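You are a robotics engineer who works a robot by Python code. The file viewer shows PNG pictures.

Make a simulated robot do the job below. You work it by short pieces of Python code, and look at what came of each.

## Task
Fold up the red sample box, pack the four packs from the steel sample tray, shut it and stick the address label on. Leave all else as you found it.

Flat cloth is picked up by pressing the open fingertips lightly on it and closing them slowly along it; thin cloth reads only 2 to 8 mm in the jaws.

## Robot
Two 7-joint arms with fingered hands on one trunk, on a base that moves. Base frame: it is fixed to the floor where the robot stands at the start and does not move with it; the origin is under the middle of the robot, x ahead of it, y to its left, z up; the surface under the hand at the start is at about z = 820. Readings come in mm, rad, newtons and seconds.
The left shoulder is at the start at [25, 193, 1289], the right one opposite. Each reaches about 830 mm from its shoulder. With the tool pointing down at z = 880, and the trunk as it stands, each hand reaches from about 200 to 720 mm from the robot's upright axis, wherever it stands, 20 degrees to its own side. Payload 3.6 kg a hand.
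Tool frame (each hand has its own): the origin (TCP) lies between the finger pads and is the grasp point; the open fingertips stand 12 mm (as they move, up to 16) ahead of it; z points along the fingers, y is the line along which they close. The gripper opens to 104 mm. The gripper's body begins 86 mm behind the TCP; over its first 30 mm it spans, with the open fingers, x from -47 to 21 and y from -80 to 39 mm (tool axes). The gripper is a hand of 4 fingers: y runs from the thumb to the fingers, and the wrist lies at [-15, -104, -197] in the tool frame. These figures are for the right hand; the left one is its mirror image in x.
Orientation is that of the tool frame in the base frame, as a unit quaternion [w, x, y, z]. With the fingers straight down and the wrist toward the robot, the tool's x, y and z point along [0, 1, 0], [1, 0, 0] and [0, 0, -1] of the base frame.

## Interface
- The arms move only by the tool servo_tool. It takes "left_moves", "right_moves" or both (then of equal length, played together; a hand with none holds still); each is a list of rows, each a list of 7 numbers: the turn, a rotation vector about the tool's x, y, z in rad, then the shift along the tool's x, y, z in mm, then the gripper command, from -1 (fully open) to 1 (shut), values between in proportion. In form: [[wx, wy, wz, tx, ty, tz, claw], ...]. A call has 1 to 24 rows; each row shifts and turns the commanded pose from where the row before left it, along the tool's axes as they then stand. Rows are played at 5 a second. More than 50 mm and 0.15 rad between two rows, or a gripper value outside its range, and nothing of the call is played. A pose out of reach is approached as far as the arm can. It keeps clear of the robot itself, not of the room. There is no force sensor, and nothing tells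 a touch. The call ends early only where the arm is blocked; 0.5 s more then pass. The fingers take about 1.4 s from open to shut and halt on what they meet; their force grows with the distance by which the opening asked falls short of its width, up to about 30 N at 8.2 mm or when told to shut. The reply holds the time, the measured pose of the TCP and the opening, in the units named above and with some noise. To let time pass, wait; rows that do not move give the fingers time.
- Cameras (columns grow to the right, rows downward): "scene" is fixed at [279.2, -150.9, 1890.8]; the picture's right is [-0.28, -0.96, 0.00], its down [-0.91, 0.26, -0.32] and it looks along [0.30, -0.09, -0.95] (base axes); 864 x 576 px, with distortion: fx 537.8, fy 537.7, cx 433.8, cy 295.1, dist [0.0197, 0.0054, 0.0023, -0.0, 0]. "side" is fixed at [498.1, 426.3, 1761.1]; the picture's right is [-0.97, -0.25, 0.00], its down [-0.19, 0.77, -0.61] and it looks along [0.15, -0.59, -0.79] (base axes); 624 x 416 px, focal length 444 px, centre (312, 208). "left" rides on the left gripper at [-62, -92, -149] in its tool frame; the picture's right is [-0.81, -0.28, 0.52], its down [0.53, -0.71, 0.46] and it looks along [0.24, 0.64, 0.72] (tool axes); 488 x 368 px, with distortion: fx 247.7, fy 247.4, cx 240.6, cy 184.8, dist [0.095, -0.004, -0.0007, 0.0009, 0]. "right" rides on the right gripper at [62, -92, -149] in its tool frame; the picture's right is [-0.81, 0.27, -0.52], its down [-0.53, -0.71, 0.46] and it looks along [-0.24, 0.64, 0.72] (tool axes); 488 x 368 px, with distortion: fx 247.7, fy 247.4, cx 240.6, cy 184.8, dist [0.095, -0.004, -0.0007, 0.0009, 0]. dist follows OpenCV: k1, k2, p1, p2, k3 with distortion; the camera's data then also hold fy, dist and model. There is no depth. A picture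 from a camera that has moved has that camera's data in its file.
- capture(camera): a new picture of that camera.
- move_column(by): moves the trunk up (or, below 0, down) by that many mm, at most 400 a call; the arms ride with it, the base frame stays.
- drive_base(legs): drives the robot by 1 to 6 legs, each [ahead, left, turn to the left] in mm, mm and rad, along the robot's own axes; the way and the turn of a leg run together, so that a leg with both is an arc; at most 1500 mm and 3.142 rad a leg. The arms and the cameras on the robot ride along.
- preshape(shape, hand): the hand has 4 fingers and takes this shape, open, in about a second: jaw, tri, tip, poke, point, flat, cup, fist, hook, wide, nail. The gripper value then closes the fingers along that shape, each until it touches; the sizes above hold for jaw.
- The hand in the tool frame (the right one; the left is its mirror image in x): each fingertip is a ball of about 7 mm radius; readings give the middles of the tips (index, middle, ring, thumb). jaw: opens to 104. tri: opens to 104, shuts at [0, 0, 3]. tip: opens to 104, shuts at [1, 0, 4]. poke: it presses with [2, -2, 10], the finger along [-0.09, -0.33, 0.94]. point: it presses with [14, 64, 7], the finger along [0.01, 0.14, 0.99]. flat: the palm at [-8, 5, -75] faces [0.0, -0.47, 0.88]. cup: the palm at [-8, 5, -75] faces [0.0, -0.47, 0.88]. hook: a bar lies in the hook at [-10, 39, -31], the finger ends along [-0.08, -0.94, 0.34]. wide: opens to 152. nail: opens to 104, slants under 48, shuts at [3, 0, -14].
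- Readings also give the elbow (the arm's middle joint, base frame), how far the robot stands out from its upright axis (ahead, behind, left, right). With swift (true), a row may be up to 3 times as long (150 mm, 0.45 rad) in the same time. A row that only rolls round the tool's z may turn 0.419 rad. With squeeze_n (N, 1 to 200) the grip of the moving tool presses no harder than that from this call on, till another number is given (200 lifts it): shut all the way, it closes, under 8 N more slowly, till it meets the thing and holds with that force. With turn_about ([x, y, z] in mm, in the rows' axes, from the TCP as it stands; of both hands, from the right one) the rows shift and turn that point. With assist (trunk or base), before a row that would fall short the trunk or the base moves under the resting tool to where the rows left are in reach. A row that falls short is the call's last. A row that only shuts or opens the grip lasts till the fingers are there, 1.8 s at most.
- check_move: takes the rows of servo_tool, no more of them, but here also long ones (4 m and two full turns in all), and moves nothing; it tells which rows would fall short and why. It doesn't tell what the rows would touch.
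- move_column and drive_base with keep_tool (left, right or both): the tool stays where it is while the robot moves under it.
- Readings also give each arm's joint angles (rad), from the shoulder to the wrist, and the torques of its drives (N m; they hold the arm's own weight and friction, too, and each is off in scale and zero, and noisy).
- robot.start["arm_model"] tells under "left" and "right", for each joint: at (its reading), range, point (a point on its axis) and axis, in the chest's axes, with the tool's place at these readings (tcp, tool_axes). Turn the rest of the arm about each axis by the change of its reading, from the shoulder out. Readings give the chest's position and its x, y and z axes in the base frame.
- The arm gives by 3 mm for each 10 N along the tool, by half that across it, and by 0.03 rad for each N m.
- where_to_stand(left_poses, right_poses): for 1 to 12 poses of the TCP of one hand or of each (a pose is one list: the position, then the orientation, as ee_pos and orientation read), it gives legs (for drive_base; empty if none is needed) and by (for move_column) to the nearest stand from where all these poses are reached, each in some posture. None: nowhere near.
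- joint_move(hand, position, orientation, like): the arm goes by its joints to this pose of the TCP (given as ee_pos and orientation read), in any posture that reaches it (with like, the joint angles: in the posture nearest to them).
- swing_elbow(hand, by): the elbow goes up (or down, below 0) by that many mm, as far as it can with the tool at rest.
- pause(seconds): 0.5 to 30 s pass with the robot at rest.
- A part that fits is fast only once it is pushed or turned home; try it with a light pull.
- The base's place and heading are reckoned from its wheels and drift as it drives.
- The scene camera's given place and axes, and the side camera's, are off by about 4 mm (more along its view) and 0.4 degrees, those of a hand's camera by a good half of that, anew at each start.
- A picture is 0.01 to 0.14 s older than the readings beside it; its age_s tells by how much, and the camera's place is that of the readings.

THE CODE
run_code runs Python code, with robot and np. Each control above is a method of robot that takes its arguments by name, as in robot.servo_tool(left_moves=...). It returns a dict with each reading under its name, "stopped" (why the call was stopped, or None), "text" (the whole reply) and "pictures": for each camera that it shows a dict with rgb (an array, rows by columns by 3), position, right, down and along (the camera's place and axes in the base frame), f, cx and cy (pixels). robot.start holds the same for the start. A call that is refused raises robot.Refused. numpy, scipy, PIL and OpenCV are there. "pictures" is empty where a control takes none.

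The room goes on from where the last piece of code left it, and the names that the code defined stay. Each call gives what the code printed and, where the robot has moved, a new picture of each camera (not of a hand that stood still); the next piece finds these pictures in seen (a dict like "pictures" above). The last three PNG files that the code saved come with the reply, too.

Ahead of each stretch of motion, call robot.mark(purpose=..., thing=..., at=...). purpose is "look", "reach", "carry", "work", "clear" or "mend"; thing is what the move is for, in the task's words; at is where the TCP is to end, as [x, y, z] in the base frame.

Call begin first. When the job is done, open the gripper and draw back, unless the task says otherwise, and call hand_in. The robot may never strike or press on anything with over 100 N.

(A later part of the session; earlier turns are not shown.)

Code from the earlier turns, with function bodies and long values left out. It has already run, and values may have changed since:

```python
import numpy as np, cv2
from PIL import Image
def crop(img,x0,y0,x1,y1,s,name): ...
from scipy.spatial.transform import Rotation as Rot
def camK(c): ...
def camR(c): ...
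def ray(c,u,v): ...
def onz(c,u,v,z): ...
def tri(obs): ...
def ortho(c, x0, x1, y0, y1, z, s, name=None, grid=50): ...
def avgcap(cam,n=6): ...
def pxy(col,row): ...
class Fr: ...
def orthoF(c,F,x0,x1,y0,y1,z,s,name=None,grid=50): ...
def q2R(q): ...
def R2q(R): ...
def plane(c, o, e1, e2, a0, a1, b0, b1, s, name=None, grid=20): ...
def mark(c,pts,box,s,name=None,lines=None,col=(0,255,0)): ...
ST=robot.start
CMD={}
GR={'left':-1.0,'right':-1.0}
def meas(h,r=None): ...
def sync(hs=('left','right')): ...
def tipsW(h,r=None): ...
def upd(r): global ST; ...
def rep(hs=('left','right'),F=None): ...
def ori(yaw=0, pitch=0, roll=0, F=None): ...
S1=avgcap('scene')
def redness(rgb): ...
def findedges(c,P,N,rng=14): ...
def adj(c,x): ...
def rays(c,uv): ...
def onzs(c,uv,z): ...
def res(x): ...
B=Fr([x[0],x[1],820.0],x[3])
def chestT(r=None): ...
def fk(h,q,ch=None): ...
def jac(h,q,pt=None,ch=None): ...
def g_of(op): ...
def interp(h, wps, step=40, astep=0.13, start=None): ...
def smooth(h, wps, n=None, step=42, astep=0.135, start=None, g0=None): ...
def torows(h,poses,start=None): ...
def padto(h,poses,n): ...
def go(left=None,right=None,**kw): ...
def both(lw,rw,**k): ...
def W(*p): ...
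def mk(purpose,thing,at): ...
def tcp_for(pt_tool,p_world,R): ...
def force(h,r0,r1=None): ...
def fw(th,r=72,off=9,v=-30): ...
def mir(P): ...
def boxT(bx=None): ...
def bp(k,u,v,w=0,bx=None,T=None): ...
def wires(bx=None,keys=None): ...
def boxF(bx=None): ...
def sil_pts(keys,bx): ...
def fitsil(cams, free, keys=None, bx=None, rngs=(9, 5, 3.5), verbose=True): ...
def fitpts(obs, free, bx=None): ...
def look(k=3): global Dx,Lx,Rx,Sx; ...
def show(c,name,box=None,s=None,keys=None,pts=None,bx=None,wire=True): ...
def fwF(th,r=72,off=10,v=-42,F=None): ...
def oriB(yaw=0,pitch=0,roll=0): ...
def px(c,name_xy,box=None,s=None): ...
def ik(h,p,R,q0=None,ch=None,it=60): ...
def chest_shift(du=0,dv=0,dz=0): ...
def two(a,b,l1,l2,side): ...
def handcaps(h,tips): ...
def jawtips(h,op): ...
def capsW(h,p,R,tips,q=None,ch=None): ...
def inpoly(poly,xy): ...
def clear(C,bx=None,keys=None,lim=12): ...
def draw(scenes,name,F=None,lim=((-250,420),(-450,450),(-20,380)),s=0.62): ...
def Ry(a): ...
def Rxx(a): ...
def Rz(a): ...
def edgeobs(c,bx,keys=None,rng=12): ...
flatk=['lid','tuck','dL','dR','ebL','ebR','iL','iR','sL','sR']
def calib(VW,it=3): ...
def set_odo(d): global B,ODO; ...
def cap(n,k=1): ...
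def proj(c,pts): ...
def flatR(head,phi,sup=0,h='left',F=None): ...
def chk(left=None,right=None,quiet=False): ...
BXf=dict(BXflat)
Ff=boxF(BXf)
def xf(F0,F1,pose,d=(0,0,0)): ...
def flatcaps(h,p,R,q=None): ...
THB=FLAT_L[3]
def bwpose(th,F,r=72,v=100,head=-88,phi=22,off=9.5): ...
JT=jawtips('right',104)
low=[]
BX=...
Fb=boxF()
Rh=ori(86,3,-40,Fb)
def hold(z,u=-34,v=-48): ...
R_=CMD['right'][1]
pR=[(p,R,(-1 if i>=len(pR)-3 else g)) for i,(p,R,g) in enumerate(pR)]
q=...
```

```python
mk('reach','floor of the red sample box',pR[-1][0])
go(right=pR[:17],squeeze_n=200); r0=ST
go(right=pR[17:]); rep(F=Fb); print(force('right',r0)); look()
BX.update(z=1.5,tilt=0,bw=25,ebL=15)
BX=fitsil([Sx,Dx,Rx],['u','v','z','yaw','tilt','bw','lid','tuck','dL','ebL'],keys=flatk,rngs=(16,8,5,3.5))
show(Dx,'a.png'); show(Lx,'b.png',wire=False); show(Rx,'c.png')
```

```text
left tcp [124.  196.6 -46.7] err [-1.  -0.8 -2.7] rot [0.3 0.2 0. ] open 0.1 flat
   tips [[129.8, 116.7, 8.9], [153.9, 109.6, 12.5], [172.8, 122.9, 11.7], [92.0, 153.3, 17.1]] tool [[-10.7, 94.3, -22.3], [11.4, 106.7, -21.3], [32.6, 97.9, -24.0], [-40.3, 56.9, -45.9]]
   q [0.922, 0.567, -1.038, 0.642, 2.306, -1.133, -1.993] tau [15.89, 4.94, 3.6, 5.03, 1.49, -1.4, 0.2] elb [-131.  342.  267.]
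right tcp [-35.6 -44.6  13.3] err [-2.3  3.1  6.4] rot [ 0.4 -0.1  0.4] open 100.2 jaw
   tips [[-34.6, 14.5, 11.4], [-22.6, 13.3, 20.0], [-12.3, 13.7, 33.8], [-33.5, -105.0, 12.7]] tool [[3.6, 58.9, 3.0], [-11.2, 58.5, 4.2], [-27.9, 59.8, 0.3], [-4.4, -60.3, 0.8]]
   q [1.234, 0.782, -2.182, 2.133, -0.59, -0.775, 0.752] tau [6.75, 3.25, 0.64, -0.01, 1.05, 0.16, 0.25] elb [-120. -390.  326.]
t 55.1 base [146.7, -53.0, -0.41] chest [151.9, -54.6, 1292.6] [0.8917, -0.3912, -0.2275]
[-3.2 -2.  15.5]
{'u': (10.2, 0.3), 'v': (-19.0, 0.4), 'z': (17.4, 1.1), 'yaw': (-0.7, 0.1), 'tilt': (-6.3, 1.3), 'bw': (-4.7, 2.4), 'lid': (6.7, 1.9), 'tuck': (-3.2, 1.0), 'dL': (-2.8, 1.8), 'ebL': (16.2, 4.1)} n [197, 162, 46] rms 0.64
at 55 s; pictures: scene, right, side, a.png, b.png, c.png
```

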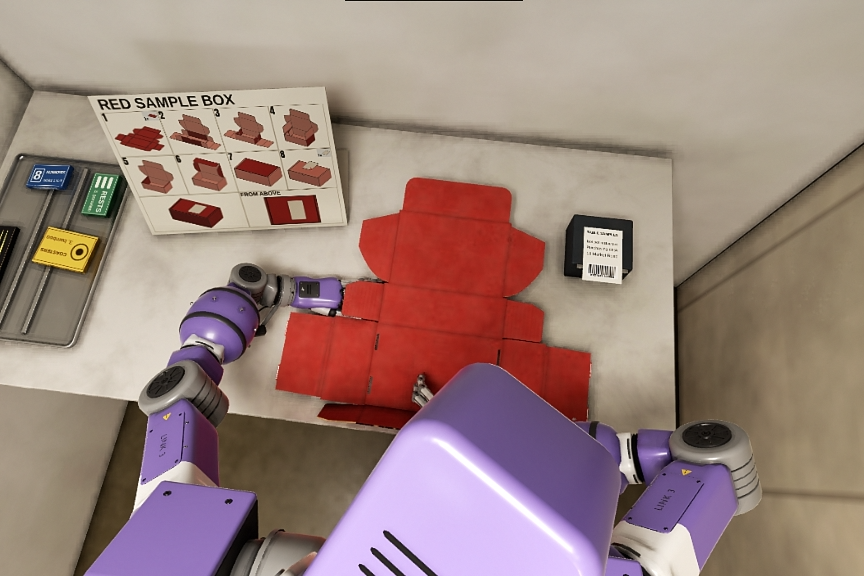

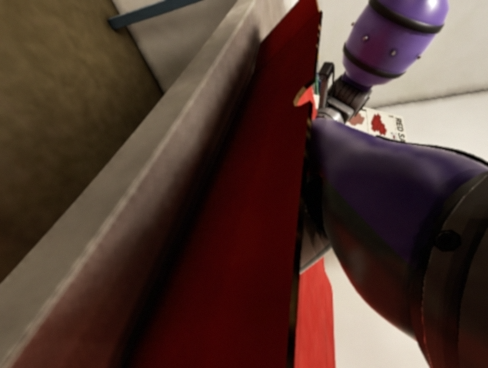

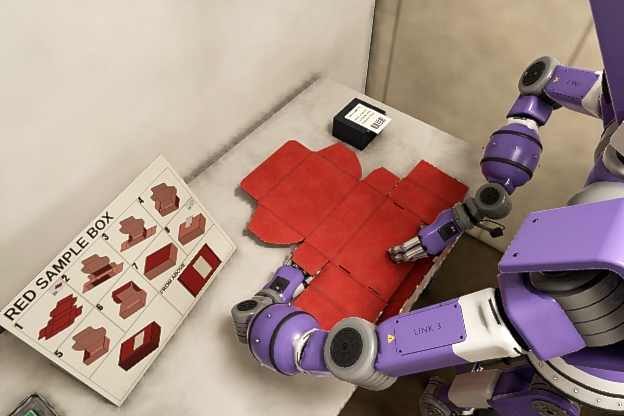

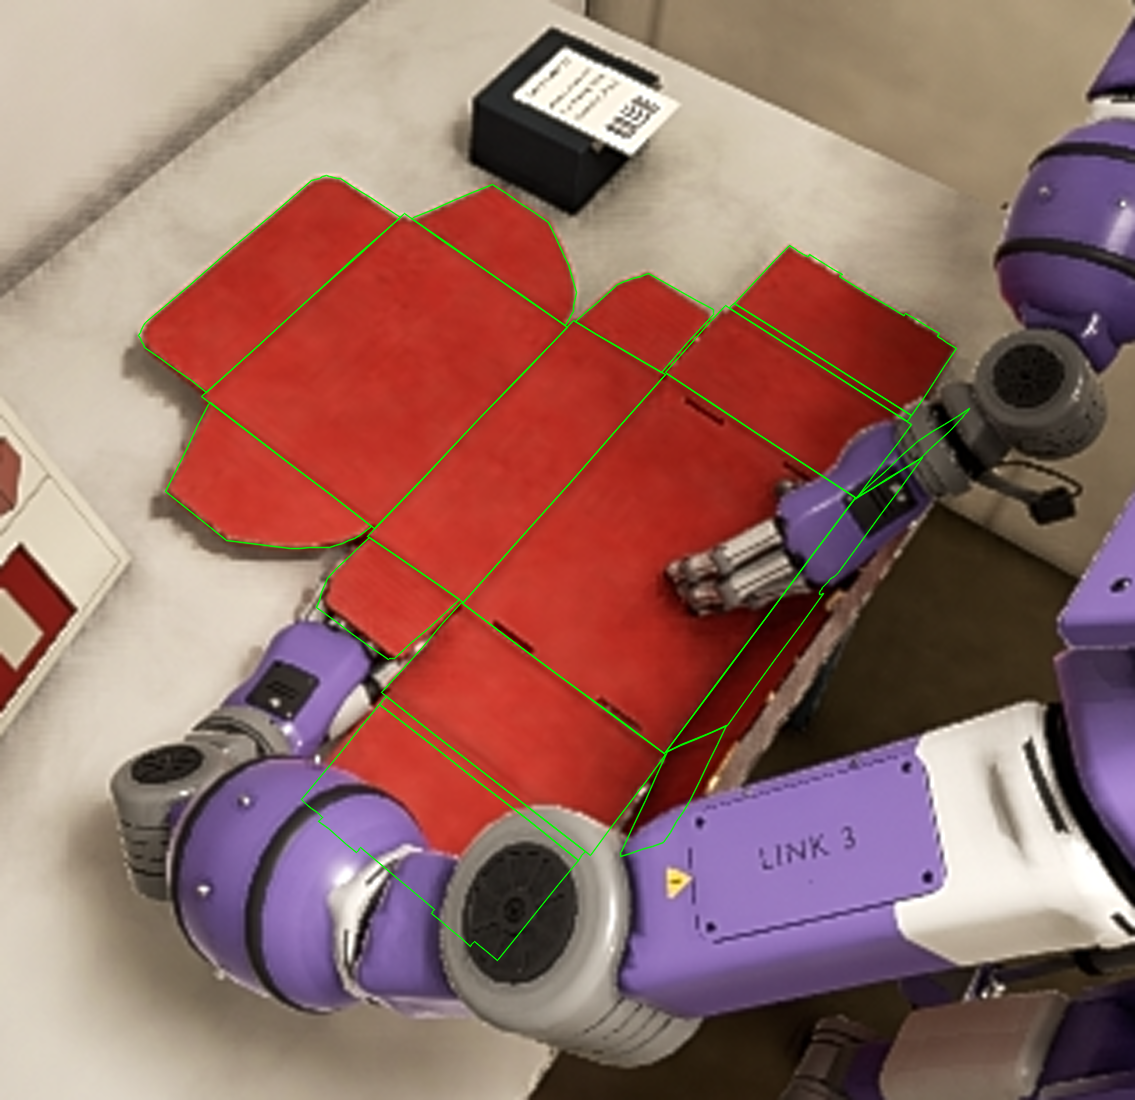

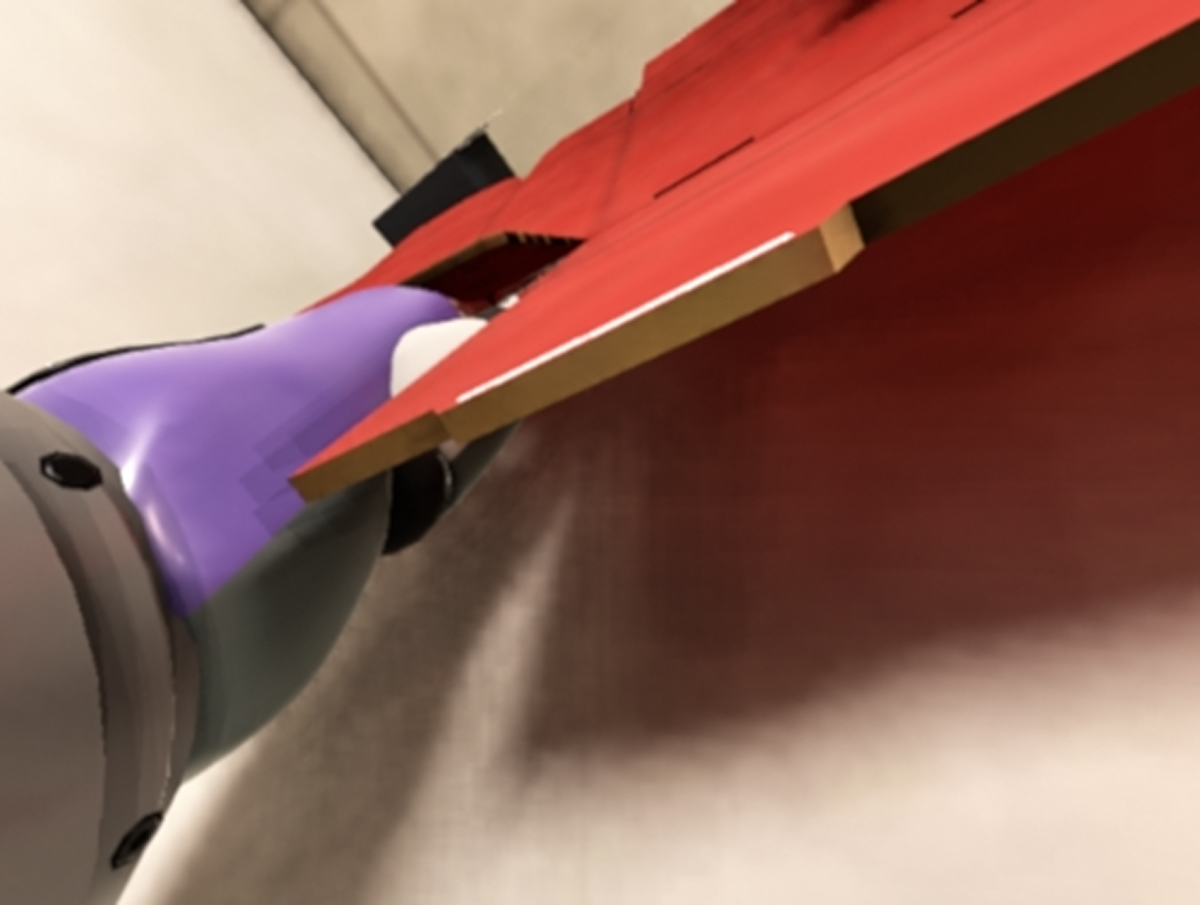

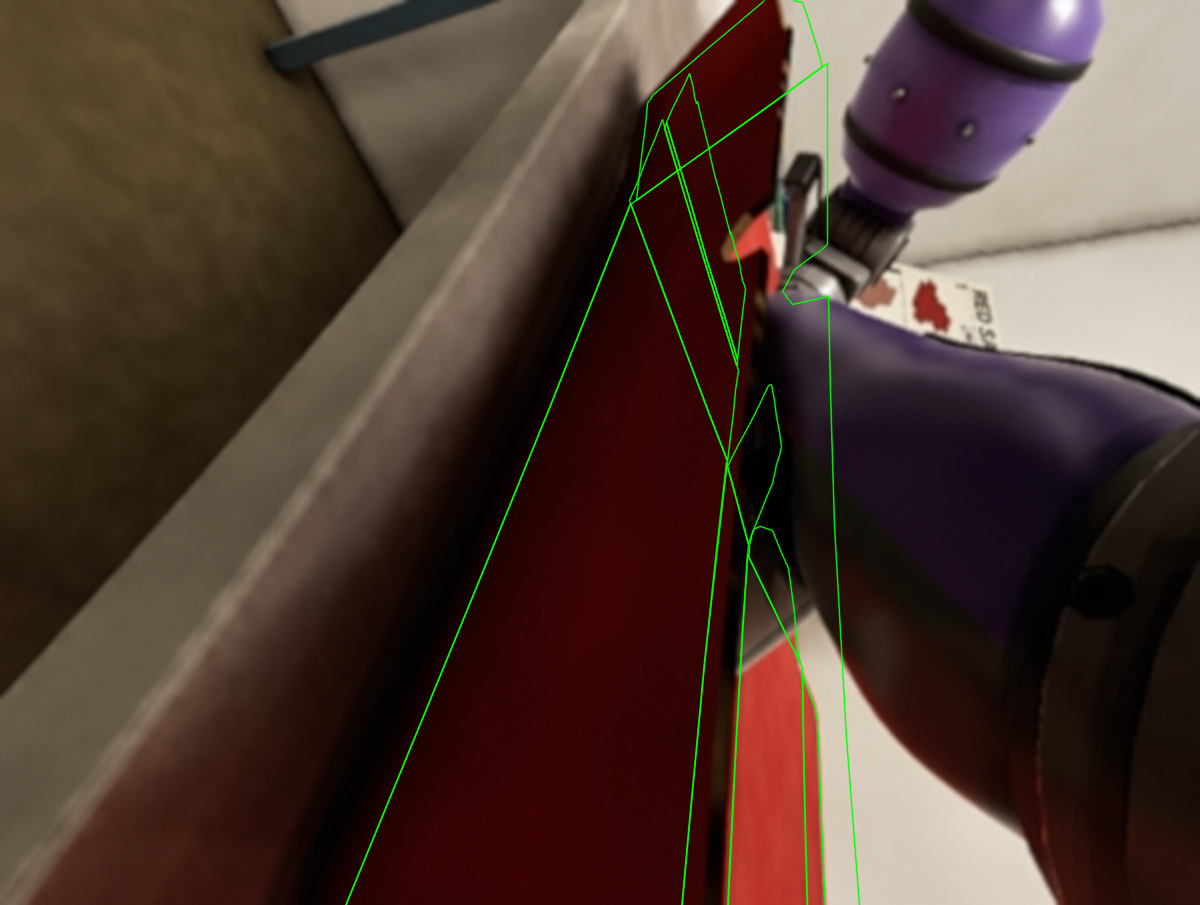

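```python
BX=fitsil([Sx,Dx],['u','v','z','yaw','tilt','roll','bw','lid','sL','sR','iL'],keys=flatk,bx=dict(BX,tuck=0,dL=0,bw=2,lid=0),rngs=(6,3.5))
print(bp('base',-82,127)[2],bp('base',-82,-127)[2],bp('base',82,127)[2])
show(Sx,'a.png',pts=np.vstack([tipsW('left'),tipsW('right')])); Fb=boxF(); print(Fb.l(tipsW('left')),Fb.l(tipsW('right')))
```

```text
{'u': (11.0, 0.5), 'v': (-20.5, 0.6), 'z': (12.2, 3.0), 'yaw': (-0.6, 0.1), 'tilt': (-6.1, 1.2), 'roll': (0.2, 0.4), 'bw': (0.5, 2.2), 'lid': (-0.1, 2.2), 'sL': (23.4, 2.5), 'sR': (1.2, 1.0), 'iL': (-23.6, 2.4)} n [202, 165] rms 0.55
823.8448218381857 823.1697195196173 841.1995695125502
[[119.91  127.209   8.91 ]
 [143.958 120.015  12.528]
 [162.875 133.271  11.746]
 [ 82.174 163.835  17.057]] [[-44.756  25.333  11.434]
 [-32.692  24.149  20.019]
 [-22.411  24.482  33.803]
 [-43.842 -94.145  12.711]]
at 55 s; pictures: a.png
```

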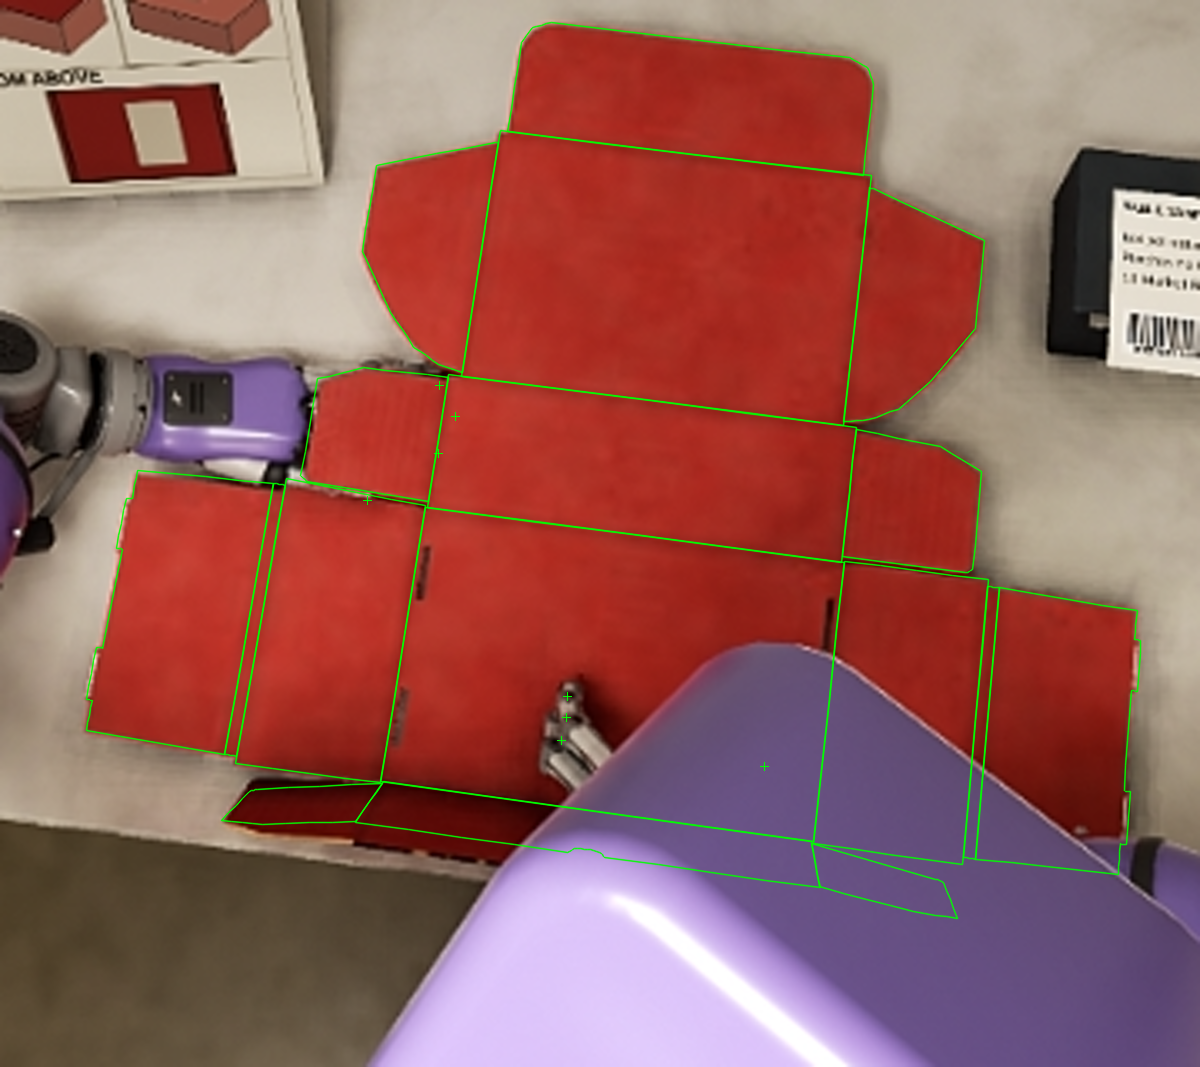

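```python
mk('reach','back wall of the red sample box',meas('left')[0])
r=upd(robot.move_column(by=-80,keep_tool='both')); print(r['text'][:60]); rep(F=Fb); print(r['trunk travel left (down, up)'],r['stands out'])
```

```text
time: 57.2
left_ee_pos: [653.4, -63.4, 775.8]
left_orientati
left tcp [115.3 207.  -44.2] err [-0.  -0.9 -0.2] rot [ 0.1 -0.1 -0. ] open 0.1 flat
   tips [[120.2, 126.8, 9.8], [145.4, 119.6, 13.2], [163.5, 133.3, 14.7], [82.4, 165.4, 20.7]] tool [[-11.1, 94.0, -20.5], [12.1, 106.4, -19.0], [32.6, 97.9, -24.0], [-40.4, 56.0, -47.6]]
   q [1.061, 0.937, -1.038, 1.349, 2.276, -0.915, -1.662] tau [12.59, 5.5, 7.21, 5.35, 1.9, -0.88, 0.23] elb [-159.  441.  219.]
right tcp [-44.6 -32.4  17.5] err [-1.1  4.4 10.6] rot [ 0.5 -0.8  0.7] open 101.5 jaw
   tips [[-46.3, 26.1, 14.1], [-31.9, 25.5, 24.5], [-21.8, 25.9, 38.4], [-44.3, -94.1, 14.5]] tool [[6.5, 58.2, 2.7], [-11.2, 58.5, 4.2], [-27.9, 59.8, 0.3], [-1.4, -61.7, 1.2]]
   q [1.545, 0.894, -2.185, 2.503, -0.424, -0.96, 0.531] tau [2.16, 3.54, -4.01, -0.91, 2.7, 0.12, 0.48] elb [-105. -406.  265.]
t 57.2 base [146.8, -53.0, -0.41] chest [189.2, -69.7, 1206.6] [0.8266, -0.3627, -0.4303]
[-430.0, 106.0] [525.0, 260.0, 501.0, 494.0]
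at 57 s; pictures: scene, right, side
```

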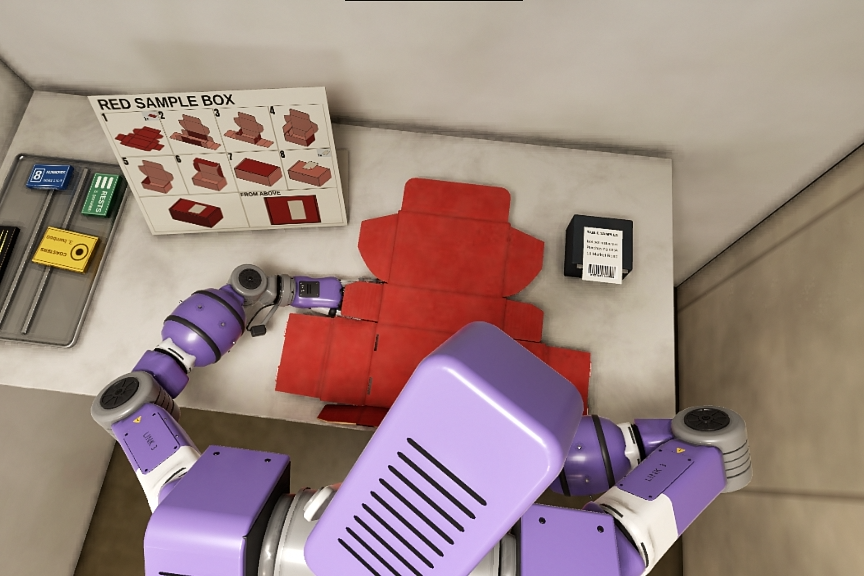

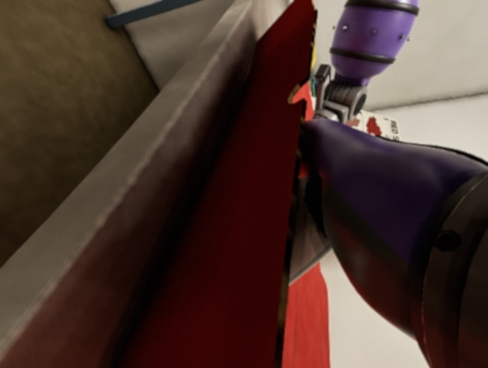

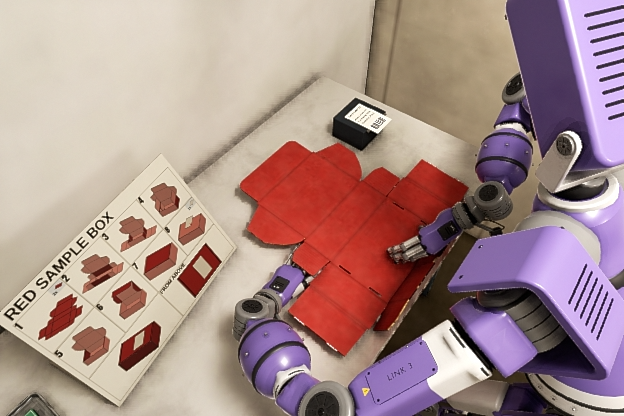

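```python
def sync_cmd(hs=('left','right')):
    for h in hs:
        tt=np.array(ST[h+'_fingertips']); key=h+' fingertips at the last pose, as now bent (base frame)'; c=[]
        for d in ([0,0,0],[1000,0,0],[0,1000,0],[0,0,1000]):
            r=robot.check_move(**{h+'_moves':[[0,0,0,*d,GR[h]]]}); c.append(np.array(r[key],float).mean(0))
        M=np.array([c[i]-c[0] for i in (1,2,3)]).T/1000; U,_,Vt=np.linalg.svd(M); R=U@Vt
        p=c[0]-R@tt.mean(0); print(h,'cmd shift',((p-CMD[h][0])@B.R).round(1),np.degrees(Rot.from_matrix(R@CMD[h][1].T).magnitude()).round(2)); CMD[h]=(p,R)
try: sync_cmd()
except Exception as e: print('ERR',e)
rep(F=Fb)
Rl=flatR(-88,21,0,F=Fb)
pL=smooth('left',[(tcp_for(THB,Fb.w([122,158,24]),Rl),Rl,None),(tcp_for(THB,Fb.w([138,125,26]),Rl),Rl,None),(tcp_for(THB,Fb.w([140,90,27]),Rl),Rl,None)],step=30)
chk(left=pL)
```

```text
left cmd shift [-0.1 -0.6 -0.3] 0.13
right cmd shift [-0.2  1.5 -0.1] 0.11
left tcp [115.3 207.  -44.2] err [ 0.1 -0.3  0.2] rot [ 0.1 -0.1  0.1] open 0.1 flat
   tips [[120.2, 126.8, 9.8], [145.4, 119.6, 13.2], [163.5, 133.3, 14.7], [82.4, 165.4, 20.7]] tool [[-11.1, 94.0, -20.5], [12.1, 106.4, -19.0], [32.6, 97.9, -24.0], [-40.4, 56.0, -47.6]]
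   q [1.061, 0.937, -1.038, 1.349, 2.276, -0.915, -1.662] tau [12.59, 5.5, 7.21, 5.35, 1.9, -0.88, 0.23] elb [-159.  441.  219.]
right tcp [-44.6 -32.4  17.5] err [-0.8  2.9 10.7] rot [ 0.5 -0.9  0.6] open 101.5 jaw
   tips [[-46.3, 26.1, 14.1], [-31.9, 25.5, 24.5], [-21.8, 25.9, 38.4], [-44.3, -94.1, 14.5]] tool [[6.5, 58.2, 2.7], [-11.2, 58.5, 4.2], [-27.9, 59.8, 0.3], [-1.4, -61.7, 1.2]]
   q [1.545, 0.894, -2.185, 2.503, -0.424, -0.96, 0.531] tau [2.16, 3.54, -4.01, -0.91, 2.7, 0.12, 0.48] elb [-105. -406.  265.]
t 57.2 base [146.8, -53.0, -0.41] chest [189.2, -69.7, 1206.6] [0.8266, -0.3627, -0.4303]
every row is in reach
at 57 s; pictures: scene, side
```

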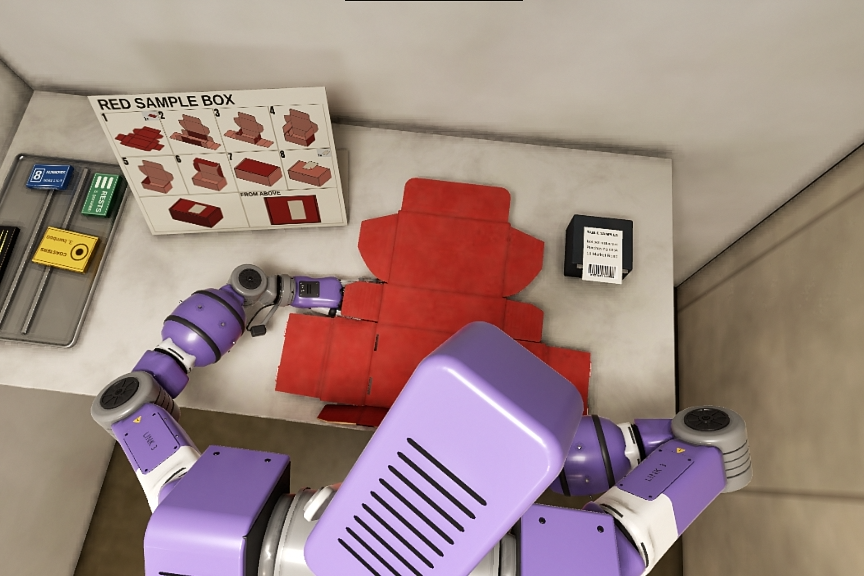

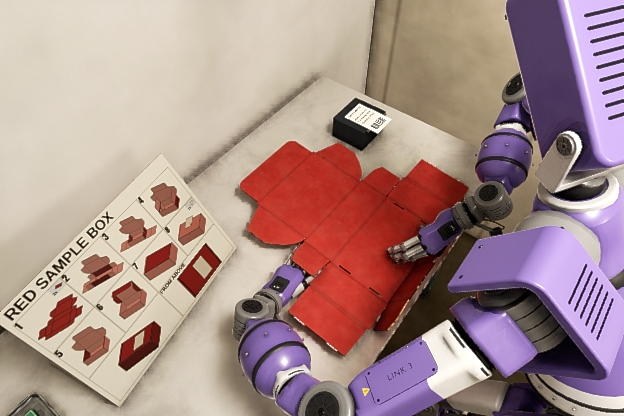

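```python
mk('reach','back wall of the red sample box',pL[-1][0])
go(left=pL)
Rh=ori(86,3,-40,Fb)
def hold(z,u=-34,v=-48): return tcp_for((JT[0]+JT[3])/2,Fb.w([u,v,z]),Rh)
mk('mend','floor of the red sample box',hold(3,-2,-44))
go(right=interp('right',[(hold(27,-36,-36),Rh,-1,13),(hold(30,-4,-44),Rh,-1,20)])); r0=ST; rep(['right'],Fb)
go(right=interp('right',[(hold(14,-2,-44),Rh,-1,8),(hold(2,-2,-44),Rh,-1,4)])); rep(F=Fb); print(force('right',r0)); look()
BX.update(z=1.5,tilt=0,bw=28,ebL=15,sL=3,iL=0,sR=0,roll=0,lid=0)
BX=fitsil([Sx,Dx],['u','v','yaw','tilt','z','bw','lid','sL'],keys=flatk,rngs=(16,8,5,3.5))
show(Dx,'a.png'); show(Lx,'b.png',wire=False); show(Sx,'c.png')
```

```text
time: 59.7
left_ee_pos: [680.8, -160.8, 784.9]
left_orientation: [0.184, 0.964, -0.186, -0.039]
left_opening: 0.1
left_shape: flat
left_fingertips: [[-11.0, 94.1, -21.8], [9.9, 107.0, -18.8], [32.6, 97.9, -24.0], [-35.9, 57.9, -48.5]]
left_joint angles: [1.3, 0.592, -1.114, 0.972, 2.176, -1.121, -1.662]
left_joint torques: [14.15, 1.27, 4.52, 6.26, 1.36, -0.82, 0.27]
left_elbow: [541.1, 151.1, 1026.3]
right_ee_pos: [414.7, -222.4, 844.7]
right_orientation: [0.336, 0.219, 0.914, -0.064]
right_opening: 96.6
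right_shape: jaw
right_fingertips: [[13.7, 52.1, 4.8], [-11.2, 58.5, 4.2], [-27.9, 59.8, 0.3], [5.7, -53.2, 3.9]]
right_joint angles: [1.58, 0.895, -2.175, 2.524, -0.349, -0.981, 0.51]
right_joint torques: [8.22, 1.88, 2.45, 3.35, -0.03, 0.61, 0.22]
right_elbow: [207.9, -538.8, 1091.9]
right hand out of reach, approached as far as the arm can: row 2 (row 2: joint 4 at its end (1 is at the shoulder); short by 10.0 mm and 0.0 rad)
right joints allow a turn about the tool's z of: [2.967, -1.92]
trunk travel left (down, up): [-430.0, 106.0]
robot x, y, heading: [146.7, -53.0, -0.41]
stands out: [584.0, 260.0, 418.0, 494.0]
chest position: [189.2, -69.8, 1206.8]
chest axes: [[0.8267, -0.3628, -0.4301], [0.4017, 0.9157, -0.0002], [0.3939, -0.1726, 0.9028]]
right tcp [-38.4 -35.1  24.7] err [0. 0. 0.] rot [0. 0. 0.] open 96.6 jaw
   tips [[-43.6, 17.6, 13.8], [-24.7, 22.7, 30.4], [-14.4, 23.2, 44.2], [-42.5, -88.0, 16.4]] tool [[13.7, 52.1, 4.8], [-11.2, 58.5, 4.2], [-27.9, 59.8, 0.3], [5.7, -53.2, 3.9]]
   q [1.58, 0.895, -2.175, 2.524, -0.349, -0.981, 0.51] tau [8.22, 1.88, 2.45, 3.35, -0.03, 0.61, 0.22] elb [ -99. -408.  272.]
t 59.7 base [146.7, -53.0, -0.41] chest [189.2, -69.8, 1206.8] [0.8267, -0.3628, -0.4301]
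left tcp [176.6 129.5 -41.4] err [-2.7  1.6 -3.7] rot [0.2 0.5 0.5] open 0.1 flat
   tips [[169.6, 48.8, 12.4], [192.4, 38.8, 11.7], [213.4, 48.0, 15.4], [137.5, 92.2, 22.5]] tool [[-11.0, 94.1, -21.8], [11.3, 104.2, -17.5], [32.6, 97.9, -24.0], [-41.3, 55.7, -46.8]]
   q [1.297, 0.593, -1.121, 0.976, 2.166, -1.107, -1.653] tau [16.68, 1.3, 5.96, 7.21, 2.23, -1.27, 0.15] elb [-76. 359. 208.]
right tcp [ -5.7 -41.6  13.3] err [-4.4  2.1  7.4] rot [-0.  -0.5  0.2] open 103.9 jaw
   tips [[-3.5, 17.0, 11.5], [7.5, 16.3, 19.7], [17.6, 16.7, 33.6], [-3.0, -104.1, 14.7]] tool [[2.5, 58.5, 3.3], [-11.2, 58.5, 4.2], [-27.9, 59.8, 0.3], [-6.1, -62.3, 0.1]]
   q [1.614, 0.925, -2.136, 2.421, -0.319, -0.826, 0.524] tau [4.38, 3.84, -2.19, -4.44, 2.03, -0.31, 0.42] elb [-102. -414.  281.]
t 61.9 base [146.7, -53.0, -0.41] chest [187.9, -70.0, 1206.7] [0.8272, -0.363, -0.4288]
[-7.7 -1.8 23.8]
{'u': (15.0, 0.8), 'v': (-28.5, 1.2), 'yaw': (3.0, 0.2), 'tilt': (-15.6, 1.5), 'z': (45.4, 1.4), 'bw': (6.5, 3.7), 'lid': (4.4, 3.3), 'sL': (-26.9, 0.8)} n [45, 98] rms 1.02
at 62 s; pictures: scene, right, left, side, a.png, b.png, c.png
```

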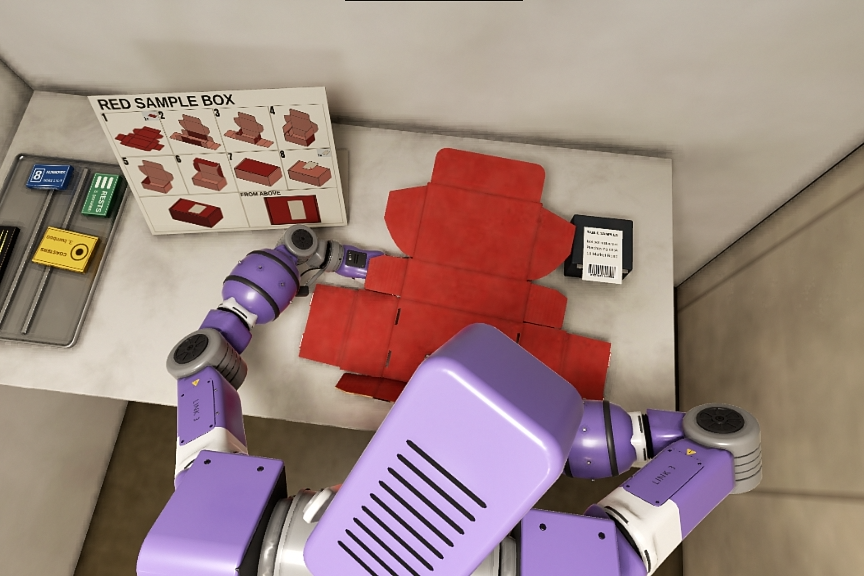

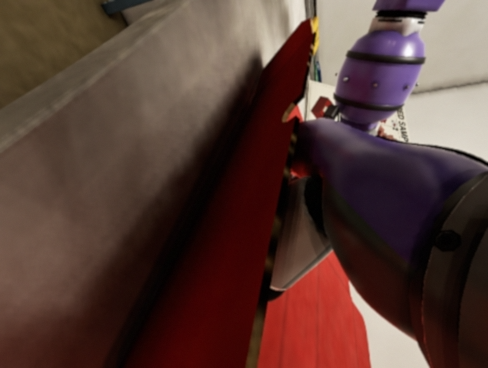

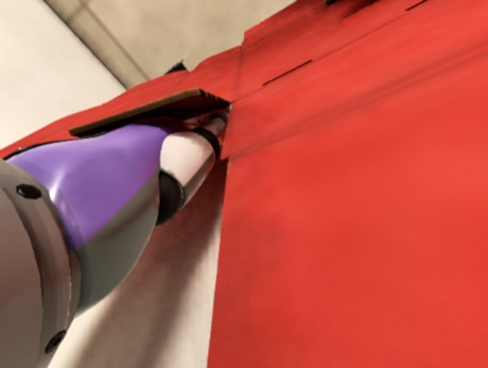

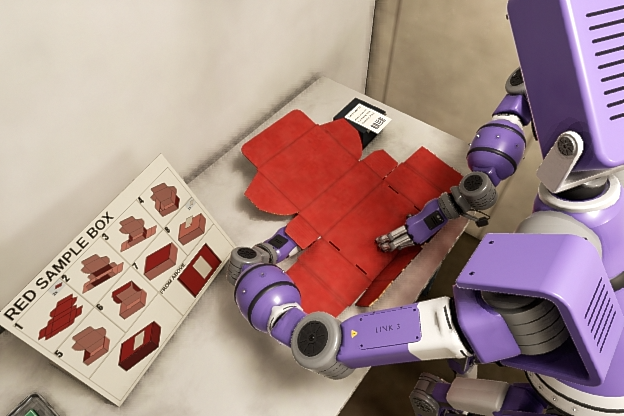

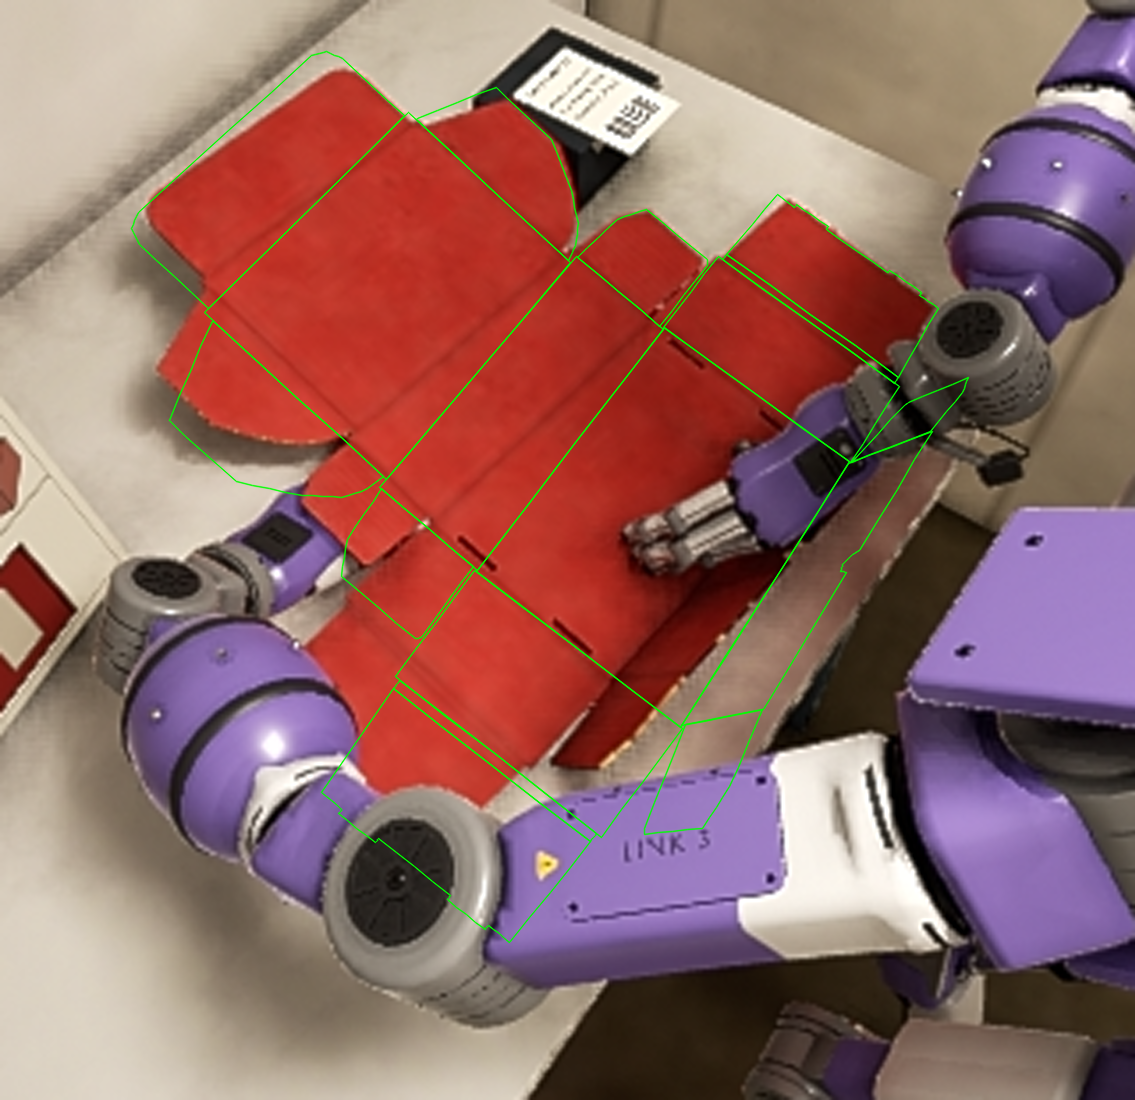

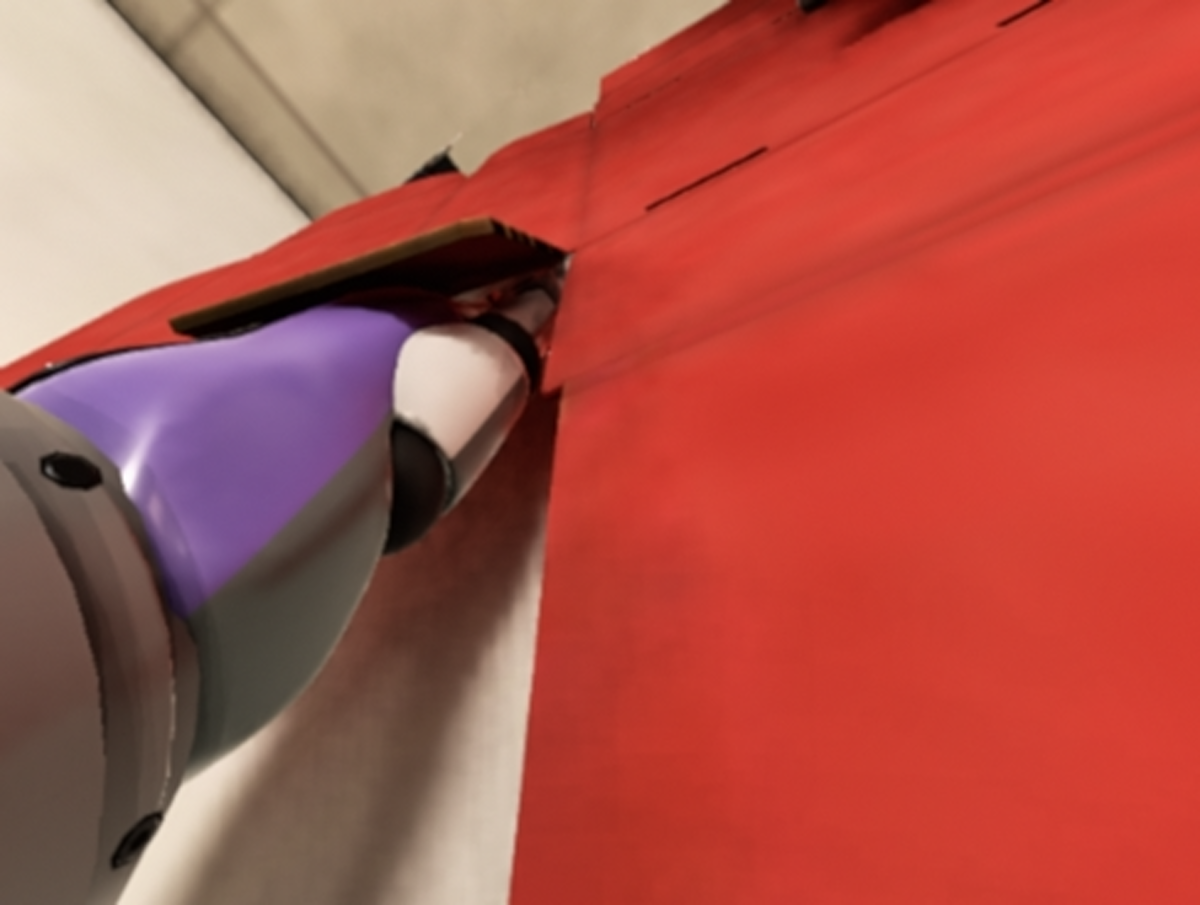

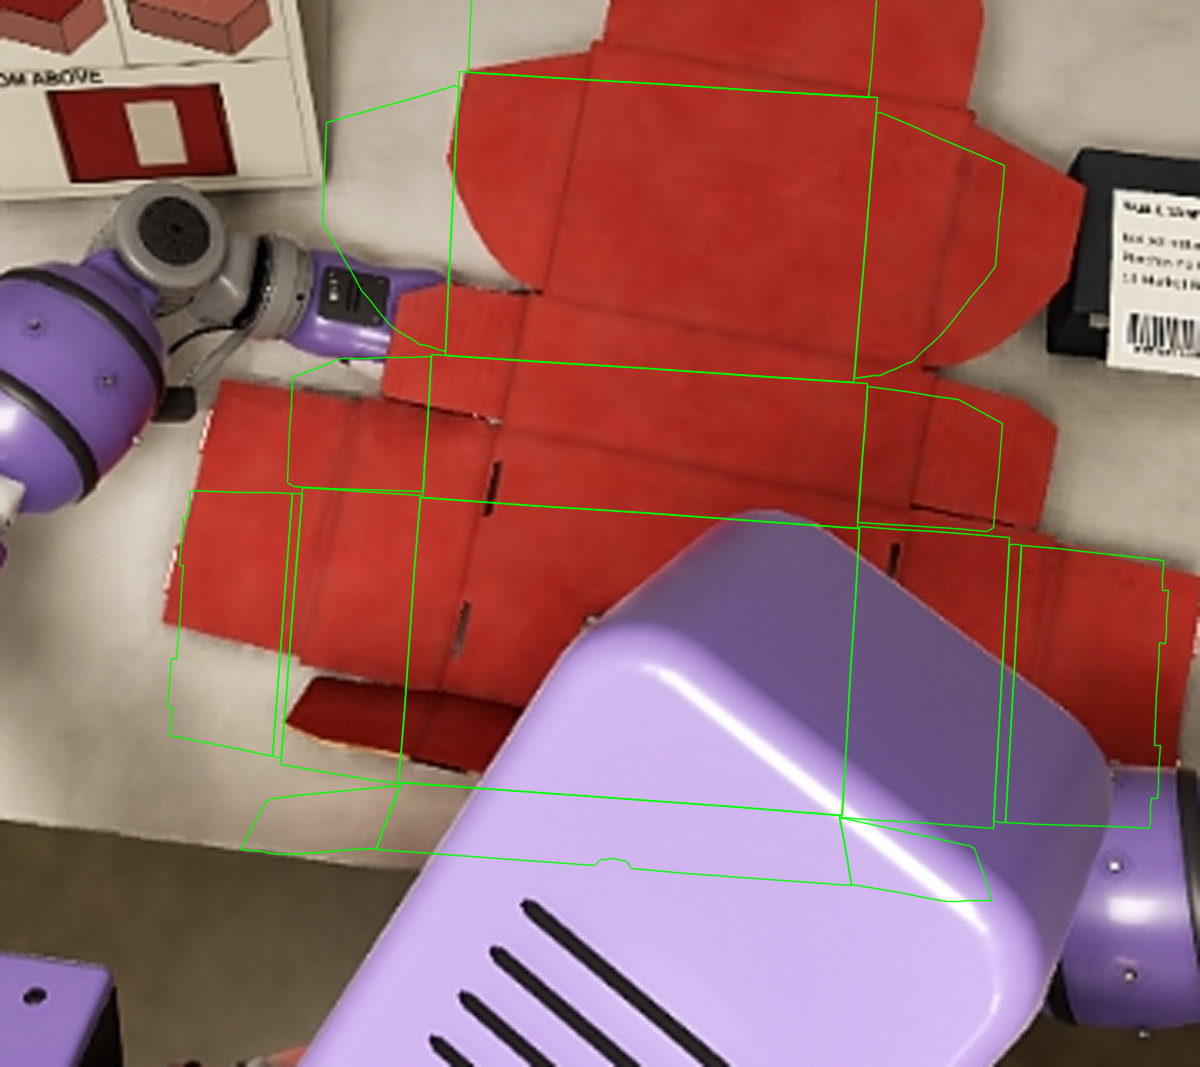

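```python
ob=[(Sx,'dL',(294,192),px(Sx,(467,72))),(Sx,'dR',(294,-192),px(Sx,(1084,187))),(Sx,'lid',(327,118),px(Sx,(592,42))),(Sx,'lid',(327,-118),px(Sx,(974,112))),(Sx,'ebR',(148,-204),px(Sx,(1056,430))),(Sx,'iL',(76,301.5),px(Sx,(223,381))),(Sx,'iL',(-76,301.5),px(Sx,(165,620))),(Sx,'base',(82,127),px(Sx,(500,425))),
(Dx,'dL',(294,192),px(Dx,(159,368))),(Dx,'iR',(76,-301.5),px(Dx,(790,204))),(Dx,'lid',(327,118),px(Dx,(200,292))),(Dx,'base',(82,127),px(Dx,(432,522))),(Dx,'base',(82,-127),px(Dx,(652,312))),(Dx,'efL',(-88,204),px(Dx,(553,762)))]
BX.update(u=55,v=-70,yaw=-3,z=10,tilt=-5,bw=5,lid=0,sL=0,iL=0,fw=62)
BX=fitpts(ob,['u','v','z','yaw','tilt','bw','sL'])
BX=fitsil([Sx,Dx],['u','v','z','yaw','tilt','bw','lid','sL'],keys=flatk,rngs=(5,3.5))
Fb=boxF(); print(bp('base',-82,127)[2],bp('base',82,127)[2],B.l(bp('dR',294,-192)),B.l(bp('dR',237,-192)))
sync_cmd(); rep(F=Fb)
show(Sx,'a.png',box=(270,130,660,450),pts=np.vstack([tipsW('left'),tipsW('right')])); show(Dx,'b.png')
Image.fromarray(cv2.resize(np.clip(128+(Sx['rgb'].astype(int)-S1['rgb']),0,255).astype(np.uint8)[190:310,530:670],None,fx=5,fy=5)).save('c.png')
```

```text
{'u': 55.9, 'v': -50.6, 'z': 23.2, 'yaw': -5.1, 'tilt': -6.4, 'bw': 6.7, 'sL': -4.5} [ 0.5 -0.4 -0.   0.5  1.1 -0.  -0.3  0.4  0.9 -0.7  1.   0.1 -1.   0.2 -0.7 -0.4 -1.5  1.4 -0.6 -0.4 -0.4 -1.7 -0.2 -0.8  0.1  1.3  1.8  1.6]
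{'u': (56.2, 0.4), 'v': (-51.2, 0.5), 'z': (21.2, 1.4), 'yaw': (-4.9, 0.1), 'tilt': (-9.2, 1.3), 'bw': (1.7, 2.7), 'lid': (5.1, 2.1), 'sL': (-1.9, 1.0)} n [190, 146] rms 0.57
828.1710028484424 854.2613794211968 [ 325.409 -266.796   85.446] [ 270.817 -262.152   69.728]
left cmd shift [ 0.7 -0.   0.2] 0.02
right cmd shift [ 0.6  0.1 -3.4] 0.74
left tcp [118.8 169.1 -41.4] err [-3.5  1.4 -3.9] rot [0.2 0.5 0.5] open 0.1 flat
   tips [[117.9, 88.2, 12.4], [141.3, 79.9, 11.7], [161.5, 90.6, 15.4], [82.6, 129.0, 22.5]] tool [[-11.0, 94.1, -21.8], [11.3, 104.2, -17.5], [32.6, 97.9, -24.0], [-41.3, 55.7, -46.8]]
   q [1.297, 0.593, -1.121, 0.976, 2.166, -1.107, -1.653] tau [16.68, 1.3, 5.96, 7.21, 2.23, -1.27, 0.15] elb [-150.  380.  208.]
right tcp [-50.2 -15.1  13.3] err [-5.1  1.6 10.9] rot [-0.6 -0.5 -0.2] open 103.9 jaw
   tips [[-52.4, 43.4, 11.5], [-41.4, 43.6, 19.7], [-31.3, 44.8, 33.6], [-42.8, -77.3, 14.7]] tool [[2.5, 58.5, 3.3], [-11.2, 58.5, 4.2], [-27.9, 59.8, 0.3], [-6.1, -62.3, 0.1]]
   q [1.614, 0.925, -2.136, 2.421, -0.319, -0.826, 0.524] tau [4.38, 3.84, -2.19, -4.44, 2.03, -0.31, 0.42] elb [-119. -394.  281.]
t 61.9 base [146.7, -53.0, -0.41] chest [187.9, -70.0, 1206.7] [0.8272, -0.363, -0.4288]
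at 62 s; pictures: scene, side, a.png, b.png, c.png
```

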